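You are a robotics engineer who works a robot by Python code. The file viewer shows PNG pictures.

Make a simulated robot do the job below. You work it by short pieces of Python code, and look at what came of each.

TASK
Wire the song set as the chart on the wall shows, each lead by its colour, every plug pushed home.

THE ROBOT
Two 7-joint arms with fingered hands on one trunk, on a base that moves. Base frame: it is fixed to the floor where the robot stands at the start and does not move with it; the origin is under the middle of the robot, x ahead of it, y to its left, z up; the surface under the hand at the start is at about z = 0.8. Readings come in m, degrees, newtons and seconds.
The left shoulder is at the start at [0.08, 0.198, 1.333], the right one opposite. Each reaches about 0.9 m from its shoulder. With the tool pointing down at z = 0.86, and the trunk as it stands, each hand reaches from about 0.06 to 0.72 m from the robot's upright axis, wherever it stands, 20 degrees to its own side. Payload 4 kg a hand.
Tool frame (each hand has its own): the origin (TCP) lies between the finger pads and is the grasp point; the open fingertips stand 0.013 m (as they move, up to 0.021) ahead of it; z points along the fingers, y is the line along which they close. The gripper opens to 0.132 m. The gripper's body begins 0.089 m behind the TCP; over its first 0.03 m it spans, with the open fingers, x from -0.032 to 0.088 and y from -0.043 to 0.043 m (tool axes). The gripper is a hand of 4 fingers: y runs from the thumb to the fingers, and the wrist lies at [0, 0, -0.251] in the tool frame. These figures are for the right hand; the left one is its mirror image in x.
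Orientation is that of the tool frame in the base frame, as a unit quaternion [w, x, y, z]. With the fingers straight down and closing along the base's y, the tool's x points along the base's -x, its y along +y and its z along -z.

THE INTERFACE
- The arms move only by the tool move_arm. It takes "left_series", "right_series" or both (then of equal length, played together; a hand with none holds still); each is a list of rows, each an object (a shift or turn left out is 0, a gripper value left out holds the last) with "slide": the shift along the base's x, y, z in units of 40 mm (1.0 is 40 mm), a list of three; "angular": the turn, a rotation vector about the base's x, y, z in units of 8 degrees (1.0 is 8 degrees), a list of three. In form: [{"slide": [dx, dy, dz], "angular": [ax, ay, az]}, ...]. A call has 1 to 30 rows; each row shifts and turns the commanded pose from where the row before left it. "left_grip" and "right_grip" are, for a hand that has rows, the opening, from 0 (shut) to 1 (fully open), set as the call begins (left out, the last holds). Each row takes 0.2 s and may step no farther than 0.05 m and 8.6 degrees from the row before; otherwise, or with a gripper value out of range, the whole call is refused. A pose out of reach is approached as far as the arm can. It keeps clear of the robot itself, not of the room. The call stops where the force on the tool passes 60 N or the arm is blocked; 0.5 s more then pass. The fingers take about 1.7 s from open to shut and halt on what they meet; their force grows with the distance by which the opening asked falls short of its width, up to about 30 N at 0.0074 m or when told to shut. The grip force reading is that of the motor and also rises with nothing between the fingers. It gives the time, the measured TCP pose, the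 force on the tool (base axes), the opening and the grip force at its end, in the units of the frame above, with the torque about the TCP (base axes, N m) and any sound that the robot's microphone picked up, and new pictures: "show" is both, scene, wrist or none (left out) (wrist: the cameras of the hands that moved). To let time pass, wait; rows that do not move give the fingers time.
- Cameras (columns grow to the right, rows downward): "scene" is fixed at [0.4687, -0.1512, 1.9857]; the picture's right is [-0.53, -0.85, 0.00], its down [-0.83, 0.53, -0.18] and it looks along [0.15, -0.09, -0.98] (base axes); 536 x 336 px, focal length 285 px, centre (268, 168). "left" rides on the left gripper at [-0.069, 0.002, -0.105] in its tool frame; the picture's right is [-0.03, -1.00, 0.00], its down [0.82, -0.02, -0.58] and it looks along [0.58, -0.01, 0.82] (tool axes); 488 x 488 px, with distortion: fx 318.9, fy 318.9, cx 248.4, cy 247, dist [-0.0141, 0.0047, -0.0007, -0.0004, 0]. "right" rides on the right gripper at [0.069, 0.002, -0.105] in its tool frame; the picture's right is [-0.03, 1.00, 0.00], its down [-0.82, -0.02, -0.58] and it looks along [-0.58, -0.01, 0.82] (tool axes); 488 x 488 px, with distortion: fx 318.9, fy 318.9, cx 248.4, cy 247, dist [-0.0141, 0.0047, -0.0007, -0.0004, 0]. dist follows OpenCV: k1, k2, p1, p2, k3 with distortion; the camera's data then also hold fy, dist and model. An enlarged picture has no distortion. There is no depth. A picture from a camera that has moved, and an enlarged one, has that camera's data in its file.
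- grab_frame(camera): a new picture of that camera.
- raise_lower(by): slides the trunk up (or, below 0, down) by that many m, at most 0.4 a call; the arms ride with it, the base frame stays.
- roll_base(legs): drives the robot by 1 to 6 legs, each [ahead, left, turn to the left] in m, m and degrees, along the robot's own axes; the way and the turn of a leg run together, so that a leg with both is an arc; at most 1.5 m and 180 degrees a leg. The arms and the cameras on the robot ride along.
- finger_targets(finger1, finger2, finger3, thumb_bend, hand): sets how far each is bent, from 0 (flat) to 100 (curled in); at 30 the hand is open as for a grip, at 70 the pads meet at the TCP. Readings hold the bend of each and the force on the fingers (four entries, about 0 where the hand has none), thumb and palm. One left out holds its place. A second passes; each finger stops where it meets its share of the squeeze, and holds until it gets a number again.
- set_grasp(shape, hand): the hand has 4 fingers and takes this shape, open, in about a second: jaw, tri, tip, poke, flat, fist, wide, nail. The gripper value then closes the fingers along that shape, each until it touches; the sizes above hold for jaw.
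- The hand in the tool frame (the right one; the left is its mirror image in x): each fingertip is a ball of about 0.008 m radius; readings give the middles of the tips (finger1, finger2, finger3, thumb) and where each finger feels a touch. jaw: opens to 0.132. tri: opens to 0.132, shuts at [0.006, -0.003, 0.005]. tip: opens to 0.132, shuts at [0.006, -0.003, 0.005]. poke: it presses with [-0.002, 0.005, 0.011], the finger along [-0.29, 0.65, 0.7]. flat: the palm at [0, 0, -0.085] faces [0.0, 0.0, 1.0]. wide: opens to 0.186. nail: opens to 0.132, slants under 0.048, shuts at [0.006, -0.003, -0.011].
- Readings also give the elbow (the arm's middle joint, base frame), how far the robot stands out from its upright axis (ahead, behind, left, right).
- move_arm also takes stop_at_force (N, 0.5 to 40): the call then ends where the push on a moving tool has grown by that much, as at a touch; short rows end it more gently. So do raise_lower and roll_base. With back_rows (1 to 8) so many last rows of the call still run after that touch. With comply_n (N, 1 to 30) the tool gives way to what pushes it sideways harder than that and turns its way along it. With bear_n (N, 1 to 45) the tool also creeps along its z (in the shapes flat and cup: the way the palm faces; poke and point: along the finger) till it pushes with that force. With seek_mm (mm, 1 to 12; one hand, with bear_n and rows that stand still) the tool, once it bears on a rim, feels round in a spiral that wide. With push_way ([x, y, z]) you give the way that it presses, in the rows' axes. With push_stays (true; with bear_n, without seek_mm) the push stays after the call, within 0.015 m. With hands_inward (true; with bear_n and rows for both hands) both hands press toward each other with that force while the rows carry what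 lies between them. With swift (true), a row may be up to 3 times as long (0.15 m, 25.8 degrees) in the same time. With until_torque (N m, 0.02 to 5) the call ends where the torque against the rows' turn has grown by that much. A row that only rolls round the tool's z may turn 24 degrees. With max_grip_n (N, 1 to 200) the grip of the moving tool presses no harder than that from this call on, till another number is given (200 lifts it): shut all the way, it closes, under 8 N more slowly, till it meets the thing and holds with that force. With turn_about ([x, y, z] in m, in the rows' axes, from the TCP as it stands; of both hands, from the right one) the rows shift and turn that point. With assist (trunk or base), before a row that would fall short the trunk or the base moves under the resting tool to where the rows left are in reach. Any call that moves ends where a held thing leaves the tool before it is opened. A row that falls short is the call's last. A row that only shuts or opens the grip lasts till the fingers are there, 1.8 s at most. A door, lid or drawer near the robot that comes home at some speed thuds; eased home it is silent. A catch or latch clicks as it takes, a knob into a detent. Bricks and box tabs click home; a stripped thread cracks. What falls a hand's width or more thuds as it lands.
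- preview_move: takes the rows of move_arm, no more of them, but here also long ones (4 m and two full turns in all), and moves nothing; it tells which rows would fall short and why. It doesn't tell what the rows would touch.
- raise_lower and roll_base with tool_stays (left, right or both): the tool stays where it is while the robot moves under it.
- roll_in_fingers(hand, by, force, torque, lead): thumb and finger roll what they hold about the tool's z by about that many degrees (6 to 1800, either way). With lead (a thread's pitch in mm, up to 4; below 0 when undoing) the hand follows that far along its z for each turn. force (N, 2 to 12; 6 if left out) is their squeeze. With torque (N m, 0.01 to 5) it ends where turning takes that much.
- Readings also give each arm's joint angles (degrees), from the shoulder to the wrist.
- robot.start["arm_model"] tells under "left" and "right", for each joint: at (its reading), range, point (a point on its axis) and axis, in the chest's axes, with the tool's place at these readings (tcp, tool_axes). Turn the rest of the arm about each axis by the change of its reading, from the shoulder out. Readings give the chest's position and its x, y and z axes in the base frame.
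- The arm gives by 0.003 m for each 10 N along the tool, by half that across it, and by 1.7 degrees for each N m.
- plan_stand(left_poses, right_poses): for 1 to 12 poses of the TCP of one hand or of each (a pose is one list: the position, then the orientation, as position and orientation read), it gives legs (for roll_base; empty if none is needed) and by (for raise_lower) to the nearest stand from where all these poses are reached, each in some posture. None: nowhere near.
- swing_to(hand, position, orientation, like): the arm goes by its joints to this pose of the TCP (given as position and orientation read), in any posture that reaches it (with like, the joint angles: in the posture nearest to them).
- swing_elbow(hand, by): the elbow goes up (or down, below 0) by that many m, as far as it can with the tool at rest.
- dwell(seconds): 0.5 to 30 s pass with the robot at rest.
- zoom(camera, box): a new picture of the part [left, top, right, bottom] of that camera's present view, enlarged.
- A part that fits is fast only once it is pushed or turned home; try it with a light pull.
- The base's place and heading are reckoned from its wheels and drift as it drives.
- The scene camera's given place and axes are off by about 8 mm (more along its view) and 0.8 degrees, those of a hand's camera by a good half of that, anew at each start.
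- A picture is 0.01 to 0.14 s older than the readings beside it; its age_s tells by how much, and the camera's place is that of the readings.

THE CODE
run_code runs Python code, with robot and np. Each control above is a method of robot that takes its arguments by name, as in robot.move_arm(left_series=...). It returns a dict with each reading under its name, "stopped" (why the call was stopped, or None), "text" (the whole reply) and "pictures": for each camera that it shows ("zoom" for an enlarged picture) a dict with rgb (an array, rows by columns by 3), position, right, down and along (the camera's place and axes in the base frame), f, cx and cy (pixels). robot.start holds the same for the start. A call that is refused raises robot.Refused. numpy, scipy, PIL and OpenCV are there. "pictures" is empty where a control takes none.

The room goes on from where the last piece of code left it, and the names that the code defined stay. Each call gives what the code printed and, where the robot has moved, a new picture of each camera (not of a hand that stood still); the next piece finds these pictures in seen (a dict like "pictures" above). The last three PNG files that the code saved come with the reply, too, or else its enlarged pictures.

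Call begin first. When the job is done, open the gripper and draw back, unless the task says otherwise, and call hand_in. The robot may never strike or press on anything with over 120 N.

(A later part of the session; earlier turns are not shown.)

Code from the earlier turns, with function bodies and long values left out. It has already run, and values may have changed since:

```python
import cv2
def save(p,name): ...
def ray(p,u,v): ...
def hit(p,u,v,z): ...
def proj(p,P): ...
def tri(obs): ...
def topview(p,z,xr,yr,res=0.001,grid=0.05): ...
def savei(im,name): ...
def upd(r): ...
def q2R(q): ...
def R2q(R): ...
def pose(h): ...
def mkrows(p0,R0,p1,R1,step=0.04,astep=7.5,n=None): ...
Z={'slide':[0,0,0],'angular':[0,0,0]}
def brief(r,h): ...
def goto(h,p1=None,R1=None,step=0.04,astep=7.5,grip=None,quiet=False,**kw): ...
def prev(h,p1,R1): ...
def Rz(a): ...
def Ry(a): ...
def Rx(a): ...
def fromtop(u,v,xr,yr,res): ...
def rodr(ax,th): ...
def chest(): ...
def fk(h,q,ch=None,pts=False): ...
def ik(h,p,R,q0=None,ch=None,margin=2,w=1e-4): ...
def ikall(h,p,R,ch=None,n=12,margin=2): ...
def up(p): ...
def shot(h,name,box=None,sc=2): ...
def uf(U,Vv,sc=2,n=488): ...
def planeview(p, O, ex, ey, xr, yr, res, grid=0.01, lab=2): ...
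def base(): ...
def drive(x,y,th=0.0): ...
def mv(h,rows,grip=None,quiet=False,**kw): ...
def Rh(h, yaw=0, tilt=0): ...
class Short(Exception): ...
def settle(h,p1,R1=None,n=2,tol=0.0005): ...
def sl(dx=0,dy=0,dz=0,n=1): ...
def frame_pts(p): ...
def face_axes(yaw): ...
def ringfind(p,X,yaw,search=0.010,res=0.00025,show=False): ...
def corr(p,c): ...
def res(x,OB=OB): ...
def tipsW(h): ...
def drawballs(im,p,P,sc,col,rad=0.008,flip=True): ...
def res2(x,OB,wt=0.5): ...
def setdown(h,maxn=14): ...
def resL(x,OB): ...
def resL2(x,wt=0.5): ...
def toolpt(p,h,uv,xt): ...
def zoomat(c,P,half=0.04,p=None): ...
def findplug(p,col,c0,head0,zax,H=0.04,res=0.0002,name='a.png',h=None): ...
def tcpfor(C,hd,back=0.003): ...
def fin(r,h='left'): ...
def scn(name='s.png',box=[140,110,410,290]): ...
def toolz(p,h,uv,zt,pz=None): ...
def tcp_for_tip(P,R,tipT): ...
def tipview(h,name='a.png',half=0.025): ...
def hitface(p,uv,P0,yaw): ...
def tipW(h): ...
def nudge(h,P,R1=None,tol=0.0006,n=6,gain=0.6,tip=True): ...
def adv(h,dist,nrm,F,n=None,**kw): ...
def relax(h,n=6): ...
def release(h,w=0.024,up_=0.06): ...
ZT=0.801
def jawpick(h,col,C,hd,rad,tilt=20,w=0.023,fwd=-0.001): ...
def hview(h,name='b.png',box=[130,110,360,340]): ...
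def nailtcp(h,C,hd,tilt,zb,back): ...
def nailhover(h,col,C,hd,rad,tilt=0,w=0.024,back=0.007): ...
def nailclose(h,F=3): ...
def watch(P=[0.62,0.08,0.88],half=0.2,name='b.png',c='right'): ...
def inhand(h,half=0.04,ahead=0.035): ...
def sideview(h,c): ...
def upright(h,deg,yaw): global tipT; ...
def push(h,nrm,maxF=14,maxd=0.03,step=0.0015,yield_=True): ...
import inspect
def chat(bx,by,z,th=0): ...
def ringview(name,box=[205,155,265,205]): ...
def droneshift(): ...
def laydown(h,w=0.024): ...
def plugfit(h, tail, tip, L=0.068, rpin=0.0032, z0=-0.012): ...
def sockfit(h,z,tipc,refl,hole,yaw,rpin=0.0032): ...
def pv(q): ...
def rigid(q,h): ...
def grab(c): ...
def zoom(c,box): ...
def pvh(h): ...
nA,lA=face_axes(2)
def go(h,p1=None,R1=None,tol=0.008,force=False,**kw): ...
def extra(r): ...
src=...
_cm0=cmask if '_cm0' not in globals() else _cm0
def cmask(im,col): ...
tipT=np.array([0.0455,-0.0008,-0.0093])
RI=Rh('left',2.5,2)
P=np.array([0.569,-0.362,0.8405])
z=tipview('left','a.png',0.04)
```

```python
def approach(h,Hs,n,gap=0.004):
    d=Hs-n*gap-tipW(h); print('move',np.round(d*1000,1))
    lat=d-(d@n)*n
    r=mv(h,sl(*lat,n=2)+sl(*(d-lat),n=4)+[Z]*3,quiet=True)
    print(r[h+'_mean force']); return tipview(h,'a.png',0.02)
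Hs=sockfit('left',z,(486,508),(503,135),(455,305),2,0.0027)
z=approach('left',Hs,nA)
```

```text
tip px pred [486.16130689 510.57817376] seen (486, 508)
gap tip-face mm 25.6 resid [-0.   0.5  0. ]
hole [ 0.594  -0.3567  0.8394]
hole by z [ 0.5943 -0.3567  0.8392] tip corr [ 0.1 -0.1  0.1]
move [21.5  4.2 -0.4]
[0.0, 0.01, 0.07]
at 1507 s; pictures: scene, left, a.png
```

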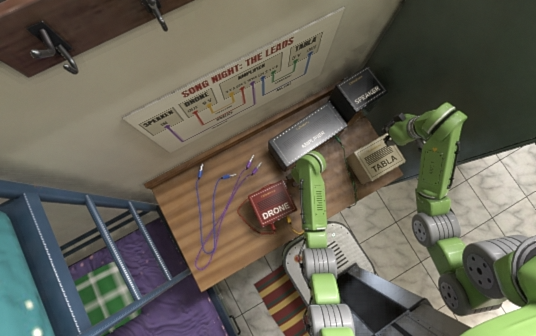

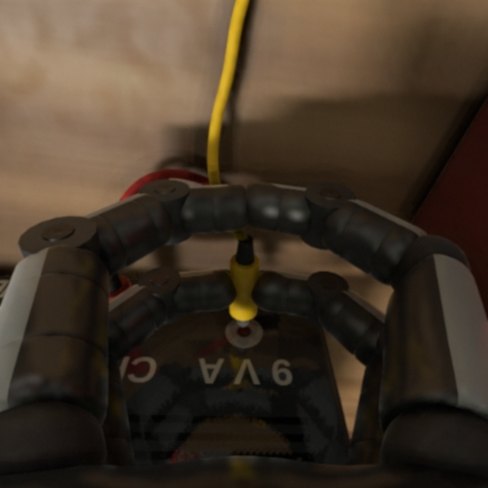

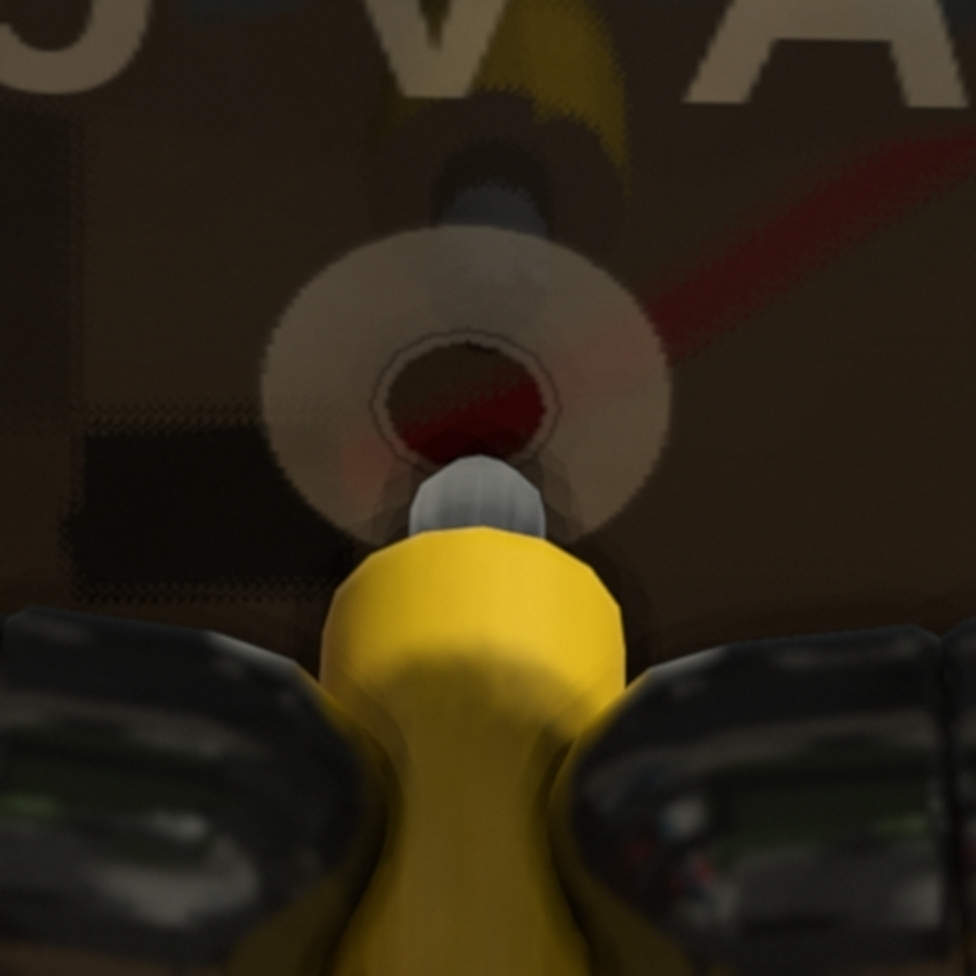

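```python
r=mv('left',sl(*(lA*0.0007+[0,0,-0.0003]))+[Z]*2,quiet=True)
r=push('left',nA,maxF=15,maxd=0.026)
hview('left','b.png',[150,230,350,430]); print(tipW('left'))
```

```text
d 2.1 lat 0.4 z 0.6 [0.17, -0.16, -0.22] other [0.2, -0.4, 0.1]
  d 3.0 lat 0.6 z 0.2 [0.23, 0.03, -0.04] other [-0.4, 0.3, 0.6]
  d 4.2 lat -0.0 z 0.4 [-0.12, 0.14, 0.01] other [1.0, 0.1, -0.9]
  d 6.7 lat 0.3 z 0.8 [-0.74, -0.57, -0.34] other [0.2, 0.7, 0.1]
  d 5.2 lat 0.1 z -0.2 [-1.7, -0.28, -0.33] other [0.2, -0.1, -0.3]
  d 7.1 lat 0.4 z -0.7 [-2.69, -0.4, -0.47] other [0.2, -0.4, -0.2]
  d 8.5 lat 0.6 z -0.7 [-3.18, -1.28, -0.44] other [-0.9, 0.0, 0.8]
  d 9.9 lat 0.8 z 1.1 [-5.6, -1.09, 0.31] other [-1.1, -1.2, 0.3]
  d 11.2 lat -0.6 z -0.1 [-7.75, -1.28, 1.11] other [-0.2, 0.3, 0.9]
  d 13.1 lat -0.5 z 0.3 [-6.55, -1.19, 1.17] other [0.2, 0.3, 1.5]
   !! heard: snap
  d 14.3 lat 0.3 z 0.9 [-6.72, -1.25, 0.87] other [-0.6, -0.8, 0.3]
  d 14.6 lat 0.5 z 1.0 [-7.6, -1.63, 0.79] other [0.1, -0.7, 0.3]
  d 14.3 lat 0.1 z -0.8 [-11.69, -0.55, 1.87] other [-0.7, -0.1, 0.0]
  d 14.4 lat -0.0 z -0.8 [-12.96, 0.24, 2.34] other [0.2, 0.2, 0.1]
  d 14.6 lat -0.0 z -0.8 [-14.9, -0.3, 1.08] other [0.2, -0.3, 0.2]
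  d 16.0 lat -0.8 z 0.3 [-17.52, -1.09, 1.66] other [-0.1, -0.3, 0.3]
[ 0.60667973 -0.3567677   0.83985045]
at 1535 s; pictures: scene, left, b.png
```

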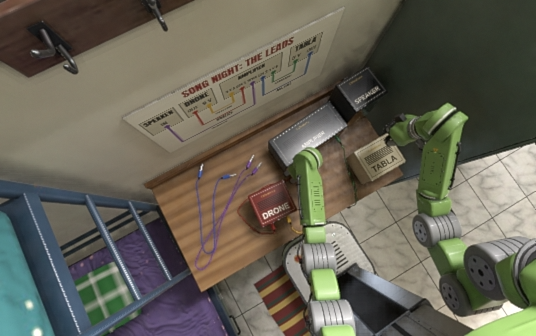

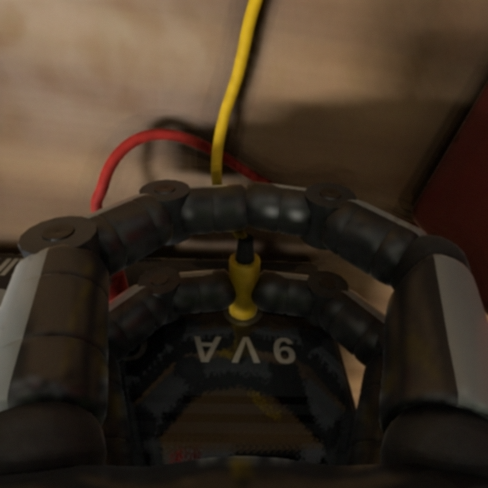

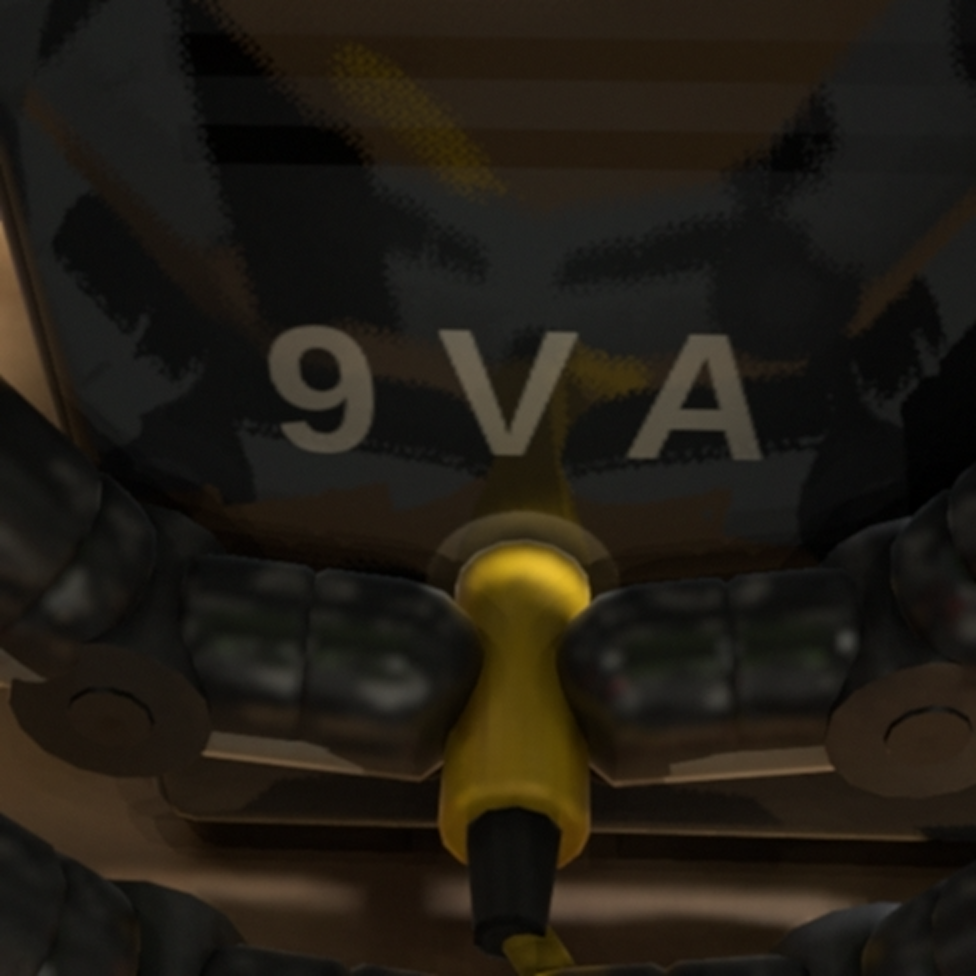

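```python
release('left',0.017,0.10)
go('left',[0.53,-0.33,1.0],Rh('left',0,5),tol=0.02,quiet=True)
go('left',[0.56,-0.02,1.02],Rh('left',-10,0),tol=0.02,grip=1)
mv('left',[Z]*4,quiet=True)
p=grab('left'); savei(topview(p,0.805,(0.40,0.82),(-0.30,0.22),0.0005,0.02),'a.png')
z=scn('b.png',[160,110,410,290])
```

```text
relax [ 0.6067 -0.3568  0.8401] [-12.79, -0.18, 0.5]
  relax [ 0.6061 -0.3546  0.841 ] [-3.3, -0.43, -1.71]
  relax [ 0.6061 -0.3547  0.8408] [-1.15, -0.33, -1.33]
  left pos [ 0.561  -0.3576  0.8303] F [0.1, -0.1, 0.1] T [0.0, -0.02, 0.03] w 0.017 gf 0.0 J [-29.3, 18.5, 22.0, 50.8, 143.8, 108.8, 86.7] stopped: None
   mean [-0.48, 0.12, -0.05] ff [0.0, 0.0, 0.1, 0.1, 0.0, 0.0] tips [[-0.0183, 0.0168, -0.0108], [0.0183, 0.0169, -0.01], [0.0176, -0.0172, -0.0103], [-0.0177, -0.0177, -0.0095]]
  left pos [ 0.5603 -0.3579  0.8494] F [0.4, -0.2, -0.5] T [0.03, 0.0, -0.02] w 0.017 gf 0.0 J [-29.3, 17.1, 24.9, 52.5, 141.5, 113.3, 84.3] stopped: None
  left pos [ 0.56   -0.3586  0.9292] F [0.2, 0.2, -0.4] T [0.0, 0.0, -0.04] w 0.017 gf 0.0 J [-29.3, 13.6, 37.0, 55.5, 130.8, 131.4, 73.4] stopped: None
  left pos [ 0.559  -0.0217  1.0199] F [-0.3, -0.5, -0.8] T [-0.01, 0.0, -0.02] w 0.132 gf 0.0 J [12.0, -4.3, 71.5, 46.3, 118.3, 149.7, 6.0] stopped: None
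   err mm [-1.  -1.7 -0.1] deg 0.15
at 1556 s; pictures: scene, left, a.png, b.png
```

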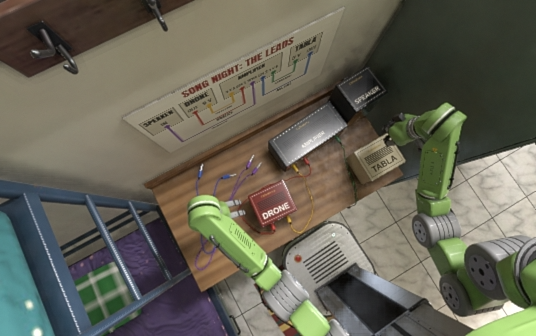

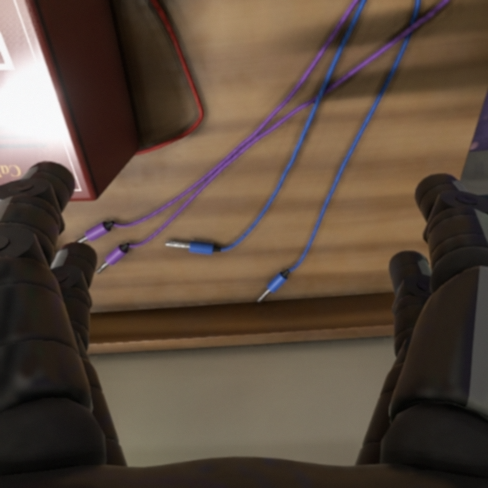

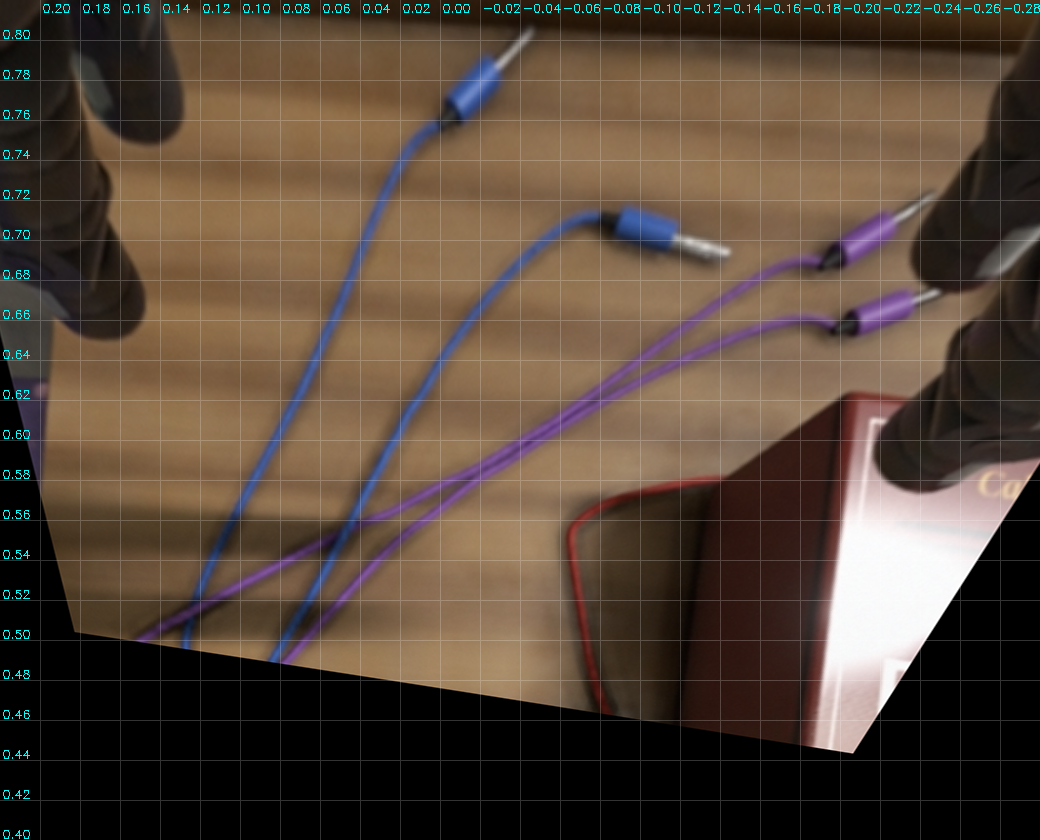

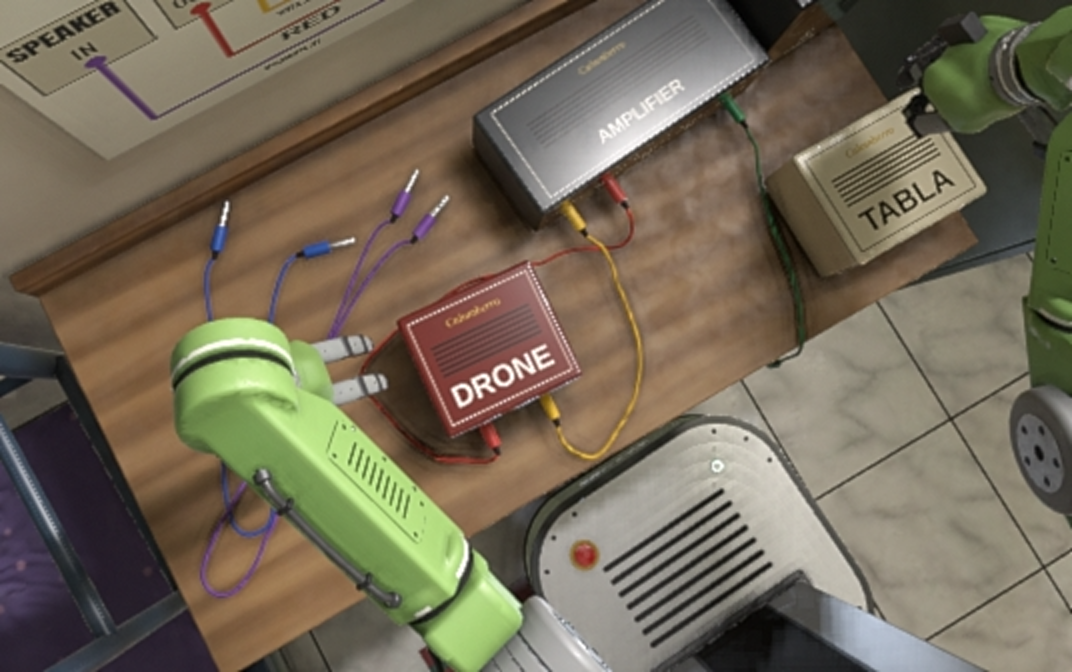

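```python
go('left',[0.50,-0.30,1.02],Rh('left',-60,10),tol=0.02,quiet=True)
go('left',[0.44,-0.42,0.92],Rh('left',-92,28),tol=0.02)
pg1=shot('left','a.png')
savei(planeview(pg1,np.array([0.33,-0.52,0.80]),Rz(-14).apply([-1,0,0]),[0,0,1],(-0.28,0.06),(-0.16,0.10),0.00035,0.02),'b.png')
pg2=grab('scene'); scn('c.png',[320,130,400,220])
```

```text
left pos [ 0.4395 -0.4204  0.9198] F [0.5, 0.7, 0.3] T [0.01, 0.02, 0.0] w 0.132 gf 0.1 J [-29.8, -14.2, 45.6, 80.3, 163.8, 119.9, -6.9] stopped: None
   err mm [-0.5 -0.4 -0.2] deg 0.2
at 1568 s; pictures: scene, left, a.png, b.png, c.png
```

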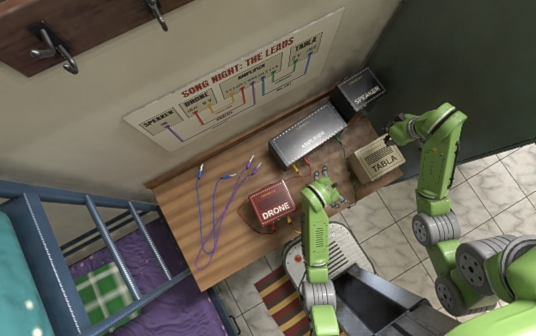

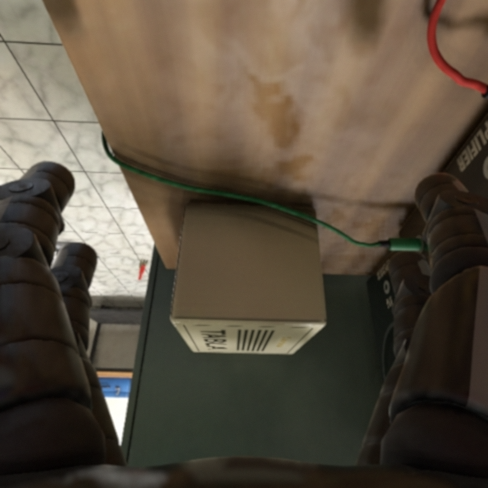

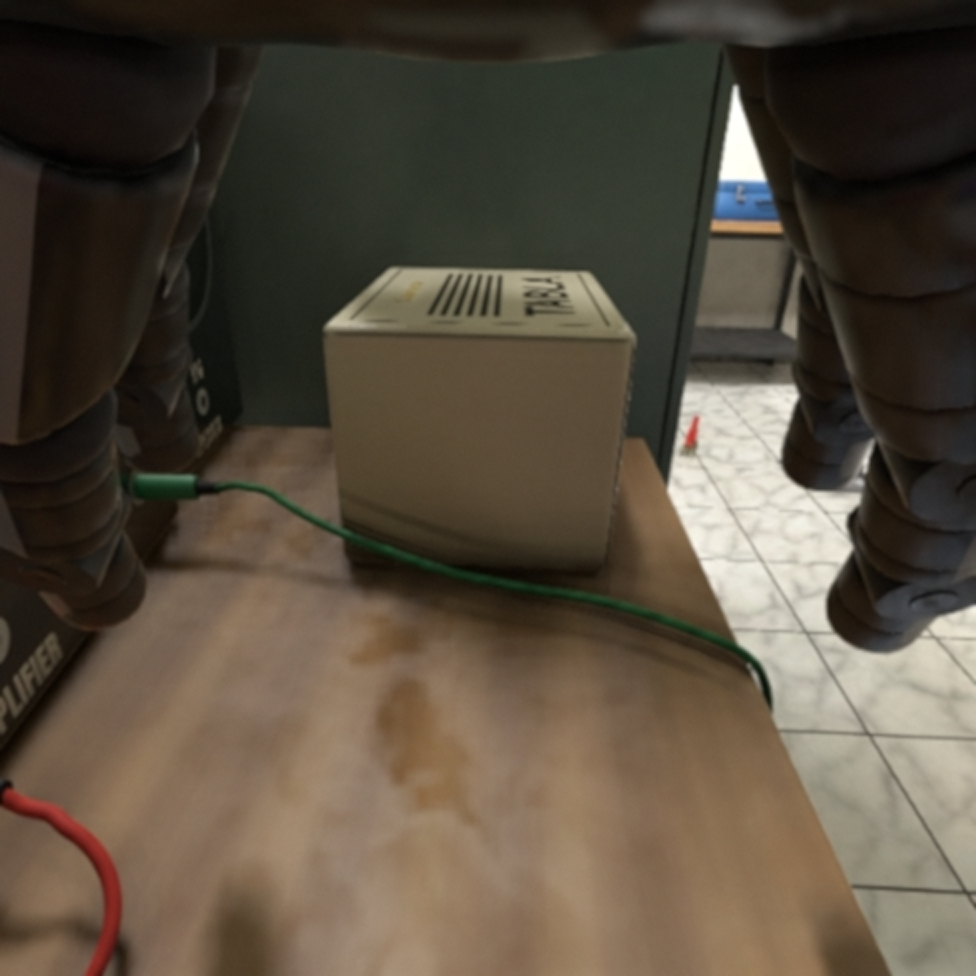

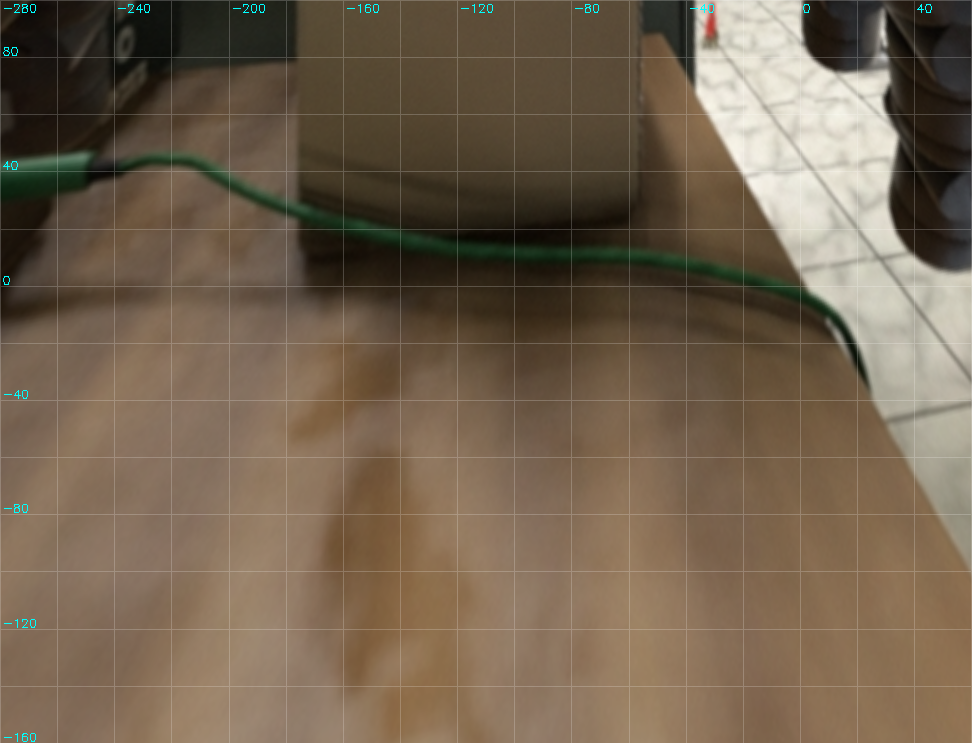

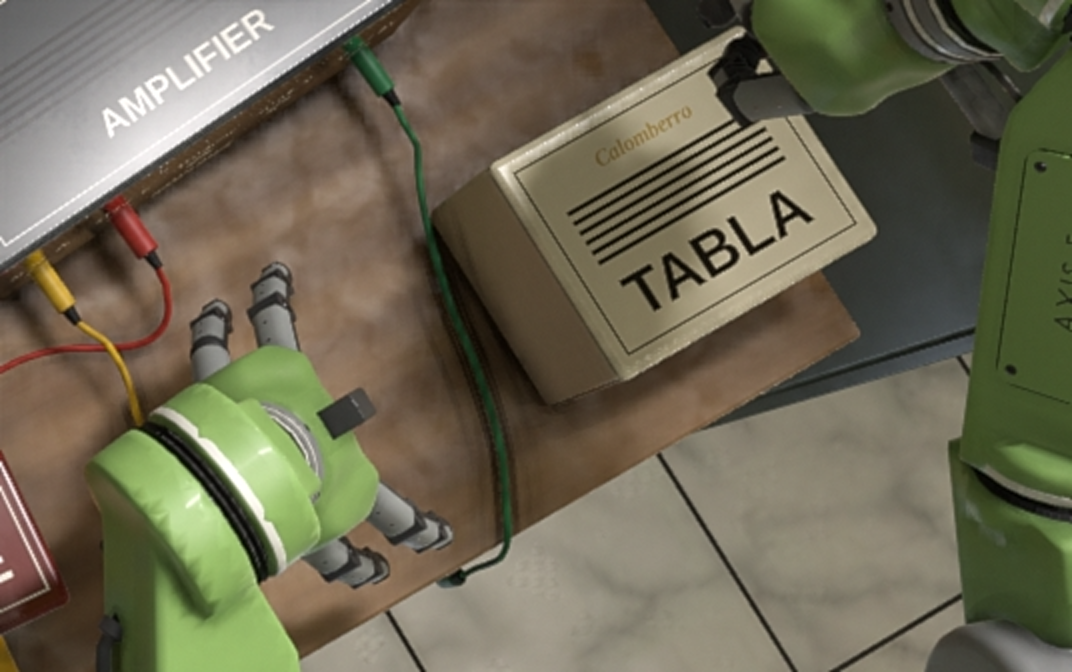

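```python
go('left',[0.36,-0.48,0.96],Rh('left',-40,0),tol=0.02,grip=0.03/0.132,quiet=True)
go('left',[0.335,-0.515,0.90],Rh('left',-20,0),tol=0.02)
mv('left',[Z]*5,quiet=True)
pg3=shot('left','a.png')
def cordtri(views,col,xs,yr,zr,axis=0):
    Ms=[cv2.GaussianBlur(cmask(v['rgb'],col).astype(np.float32),(0,0),1.2) for v in views]; out=[]
    Y,Zz=np.meshgrid(np.arange(*yr,0.0005),np.arange(*zr,0.0005))
    for x in xs:
        P=np.stack([np.full(Y.size,x),Y.ravel(),Zz.ravel()],1)
        if axis==1: P=P[:,[1,0,2]]
        s=np.ones(Y.size)
        for v,M in zip(views,Ms):
            uv=proj(v,P).astype(np.float32); s*=cv2.remap(M,uv[:,0].reshape(Y.shape),uv[:,1].reshape(Y.shape),cv2.INTER_LINEAR).ravel()
        k=s>0.8*s.max(); out.append((P[k].mean(0).round(4).tolist() if s.max()>0 else None,round(float(s.max()),2)))
    return out
for o in cordtri([pg1,pg3],'green',np.arange(0.32,0.42,0.01),(-0.58,-0.49),(0.77,0.85)): print(o)
```

```text
left pos [ 0.338  -0.5122  0.9018] F [-0.2, -0.2, -0.3] T [-0.01, 0.02, 0.0] w 0.0309 gf 0.0 J [-61.2, 3.7, 39.1, 66.9, 124.7, 141.5, 75.6] stopped: None
   err mm [3.  2.8 1.8] deg 0.47
([0.32, -0.4976, 0.7926], 0.02)
([0.33, -0.4994, 0.8065], 0.73)
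([0.34, -0.5046, 0.8116], 0.84)
([0.35, -0.5103, 0.8129], 0.83)
([0.36, -0.5165, 0.8132], 0.84)
([0.37, -0.5226, 0.813], 0.86)
([0.38, -0.5268, 0.8134], 0.9)
([0.39, -0.5303, 0.814], 0.88)
([0.4, -0.5336, 0.8138], 0.86)
([0.41, -0.5372, 0.8133], 0.9)
at 1577 s; pictures: scene, left, a.png
```

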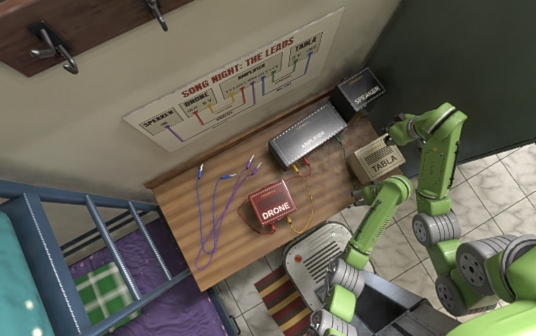

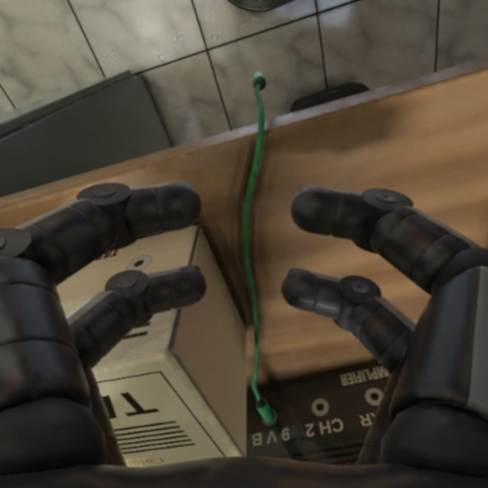

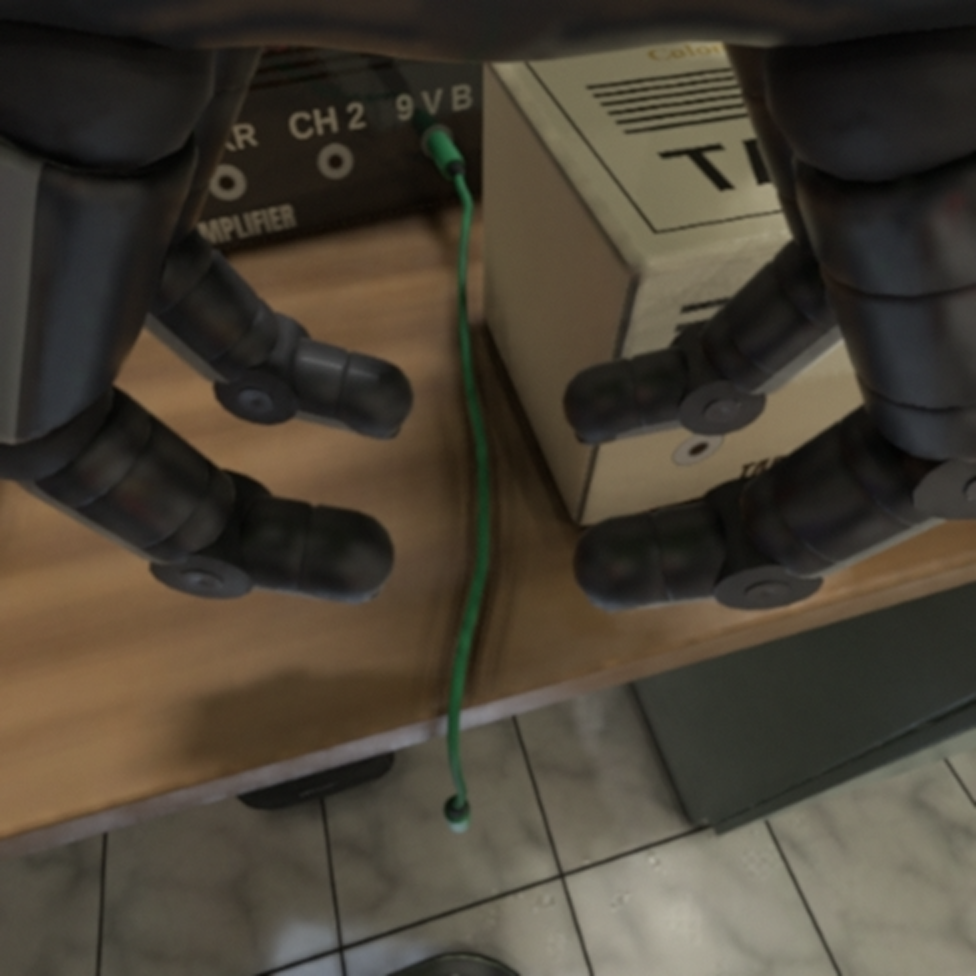

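```python
R=Rh('left',-28,0); T=nailtcp('left',[0.365,-0.5195],-28,0,ZT+0.03,0)
go('left',T,R,tol=0.01,grip=0.026/0.132,step=0.015)
r=mv('left',sl(dz=-0.03,n=12),stop_at_force=3,quiet=True)
r=mv('left',[Z]*4,bear_n=2,push_way=[0,0,-1]); fin(r)
hview('left','c.png',[120,130,370,380])
r=mv('left',[Z]*12,grip=0,bear_n=2,max_grip_n=6,push_way=[0,0,-1]); fin(r)
hview('left','a.png',[120,130,370,380])
r=mv('left',sl(dz=0.025,n=4)+[Z]*3); fin(r)
hview('left','b.png',[120,130,370,380])
```

```text
left pos [ 0.3482 -0.5114  0.8193] F [-0.6, -0.7, 0.5] T [0.0, -0.03, 0.03] w 0.0253 gf 0.1 J [-59.6, 8.4, 26.0, 62.4, 139.8, 119.5, 81.0] stopped: None
   err mm [-0.9 -0.4 -0.7] deg 0.53
   !! stopped in row 11 (left hand): the force on the tool changed by as much as was asked; the commanded pose now lies on the row's line, as far along as the tool got
  left pos [ 0.3491 -0.5123  0.797 ] F [0.5, 0.6, 1.8] T [0.05, -0.04, -0.01] w 0.0259 gf 0.2 J [-59.7, 9.8, 22.6, 60.8, 142.6, 114.1, 84.0] stopped: None
   mean [-0.14, 0.02, 1.75] ff [0.0, 0.4, 0.7, 0.0, 0.9, 0.0] tips [[-0.019, 0.0214, -0.0112], [0.0181, 0.0209, -0.0111], [0.0187, -0.0212, -0.0106], [-0.019, -0.0211, -0.0116]]
  left pos [ 0.3487 -0.513   0.7991] F [0.3, -0.3, 0.9] T [0.0, 0.02, 0.02] w 0.0 gf 6.3 J [-59.7, 9.8, 22.7, 60.8, 142.6, 114.2, 83.9] stopped: None
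   mean [-0.55, -0.12, 1.98] ff [0.4, 0.9, 0.2, 0.0, 0.2, 0.0] tips [[-0.0183, 0.0056, -0.0098], [0.018, 0.0069, -0.0098], [0.0187, -0.0077, -0.0097], [-0.0178, -0.0082, -0.0098]]
  left pos [ 0.3484 -0.5121  0.8215] F [-0.3, -0.8, -0.8] T [-0.02, 0.01, -0.03] w 0.0 gf 5.9 J [-59.6, 8.2, 26.1, 62.8, 139.5, 119.9, 80.8] stopped: None
   mean [0.01, 0.25, 0.05] ff [0.0, 0.1, 0.1, 0.0, 0.0, 0.0] tips [[-0.0183, 0.0056, -0.0098], [0.018, 0.0069, -0.0098], [0.0187, -0.0077, -0.0097], [-0.0178, -0.0082, -0.0098]]
at 1593 s; pictures: scene, left, c.png, a.png, b.png
```

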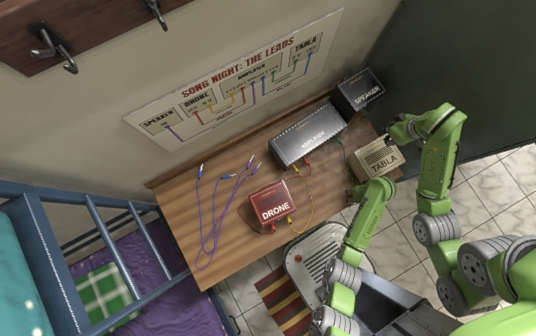

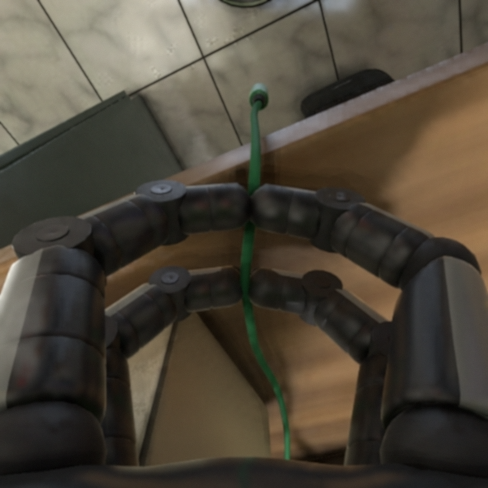

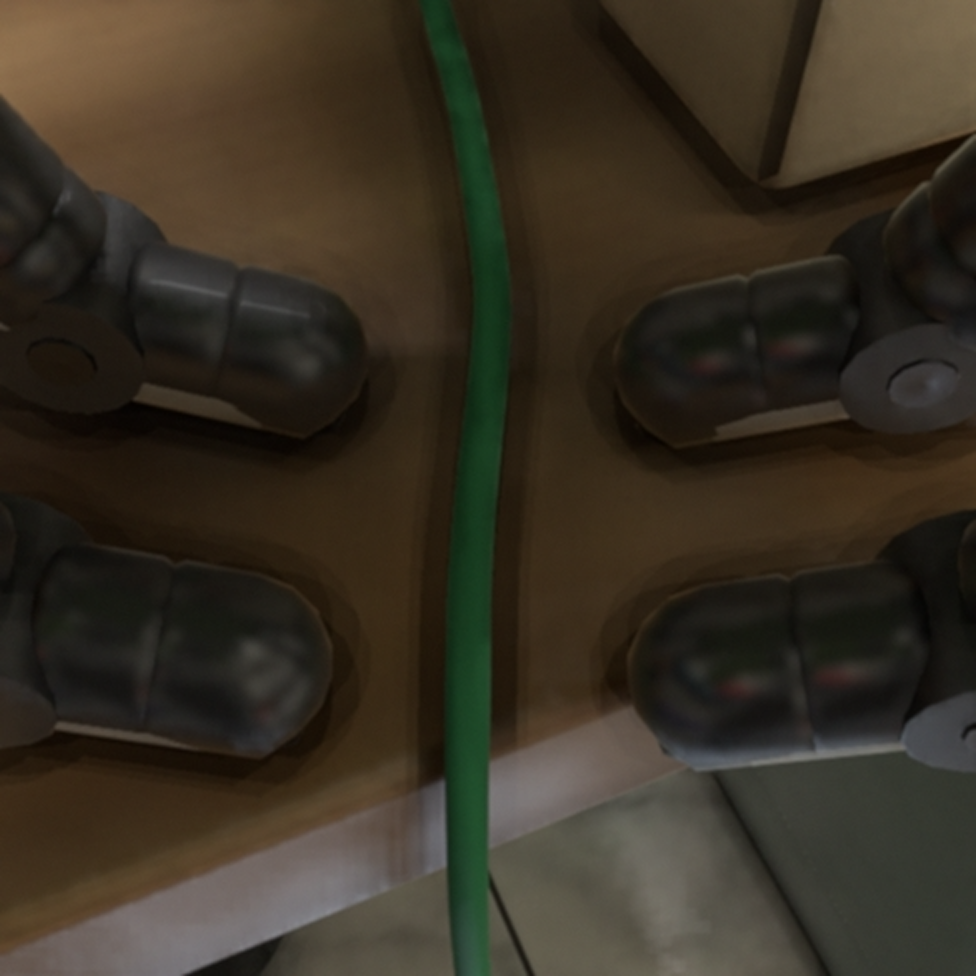

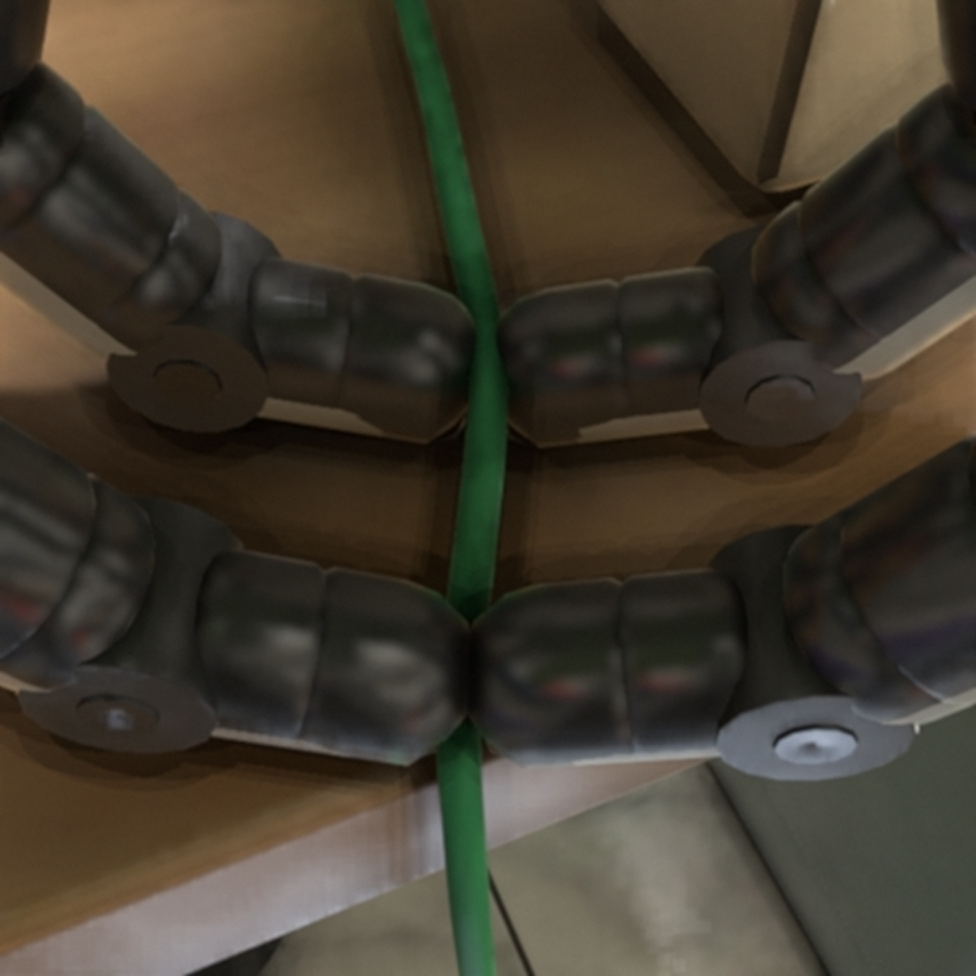

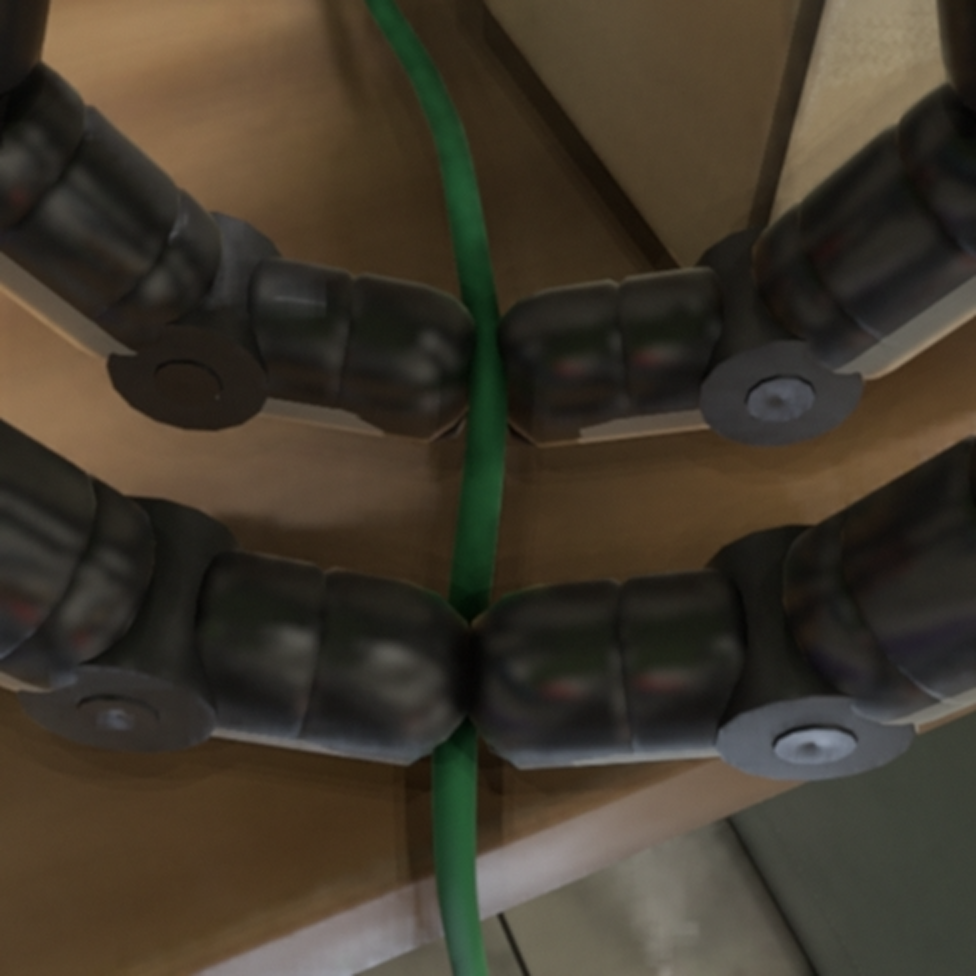

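```python
r=mv('left',[Z]*5,grip=0,max_grip_n=200); fin(r)
r=go('left',[0.355,-0.50,0.89],None,step=0.01); hview('left','a.png',[100,0,400,380])
r=go('left',[0.385,-0.49,0.96],None,step=0.01)
r=go('left',[0.42,-0.48,0.99],None,step=0.01); r=mv('left',[Z]*3); print(r['left_mean force'])
shot('left','b.png'); scn('c.png',[300,130,400,220])
```

```text
left pos [ 0.3484 -0.512   0.8215] F [-0.1, 0.3, 0.3] T [0.03, -0.02, 0.04] w 0.0 gf 30.4 J [-59.6, 8.2, 26.1, 62.8, 139.5, 119.9, 80.8] stopped: None
   mean [0.16, -0.03, 0.08] ff [0.1, 0.1, 0.1, 0.1, 0.1, 0.0] tips [[-0.0178, 0.0038, -0.0112], [0.0181, 0.0047, -0.0123], [0.0181, -0.0076, -0.0114], [-0.0184, -0.0071, -0.0105]]
  left pos [ 0.3553 -0.5006  0.8897] F [1.8, -0.1, -1.2] T [-0.01, -0.02, 0.0] w 0.0 gf 30.0 J [-58.3, 3.0, 38.0, 65.2, 129.6, 135.1, 69.8] stopped: None
   err mm [ 0.3 -0.6 -0.3] deg 0.23
  left pos [ 0.3866 -0.4909  0.9586] F [6.3, -2.9, -5.1] T [0.1, 0.22, -0.03] w 0.0 gf 29.9 J [-54.5, 2.3, 51.1, 58.9, 119.8, 148.1, 56.2] stopped: None
   err mm [ 1.6 -0.9 -1.4] deg 0.5
  left pos [ 0.4199 -0.4791  0.9882] F [5.6, -3.1, -8.4] T [0.13, 0.29, -0.04] w 0.0 gf 29.7 J [-50.3, 4.0, 57.2, 52.7, 115.8, 152.9, 47.9] stopped: None
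   err mm [-0.1  0.9 -1.8] deg 0.16
  left pos [ 0.4198 -0.4792  0.9883] F [6.5, -3.4, -9.4] T [0.16, 0.22, -0.02] w 0.0 gf 29.5 J [-50.4, 4.1, 57.2, 52.7, 115.7, 152.9, 47.9] stopped: None
[6.14, -3.99, -8.0]
at 1605 s; pictures: scene, left, a.png, b.png, c.png
```

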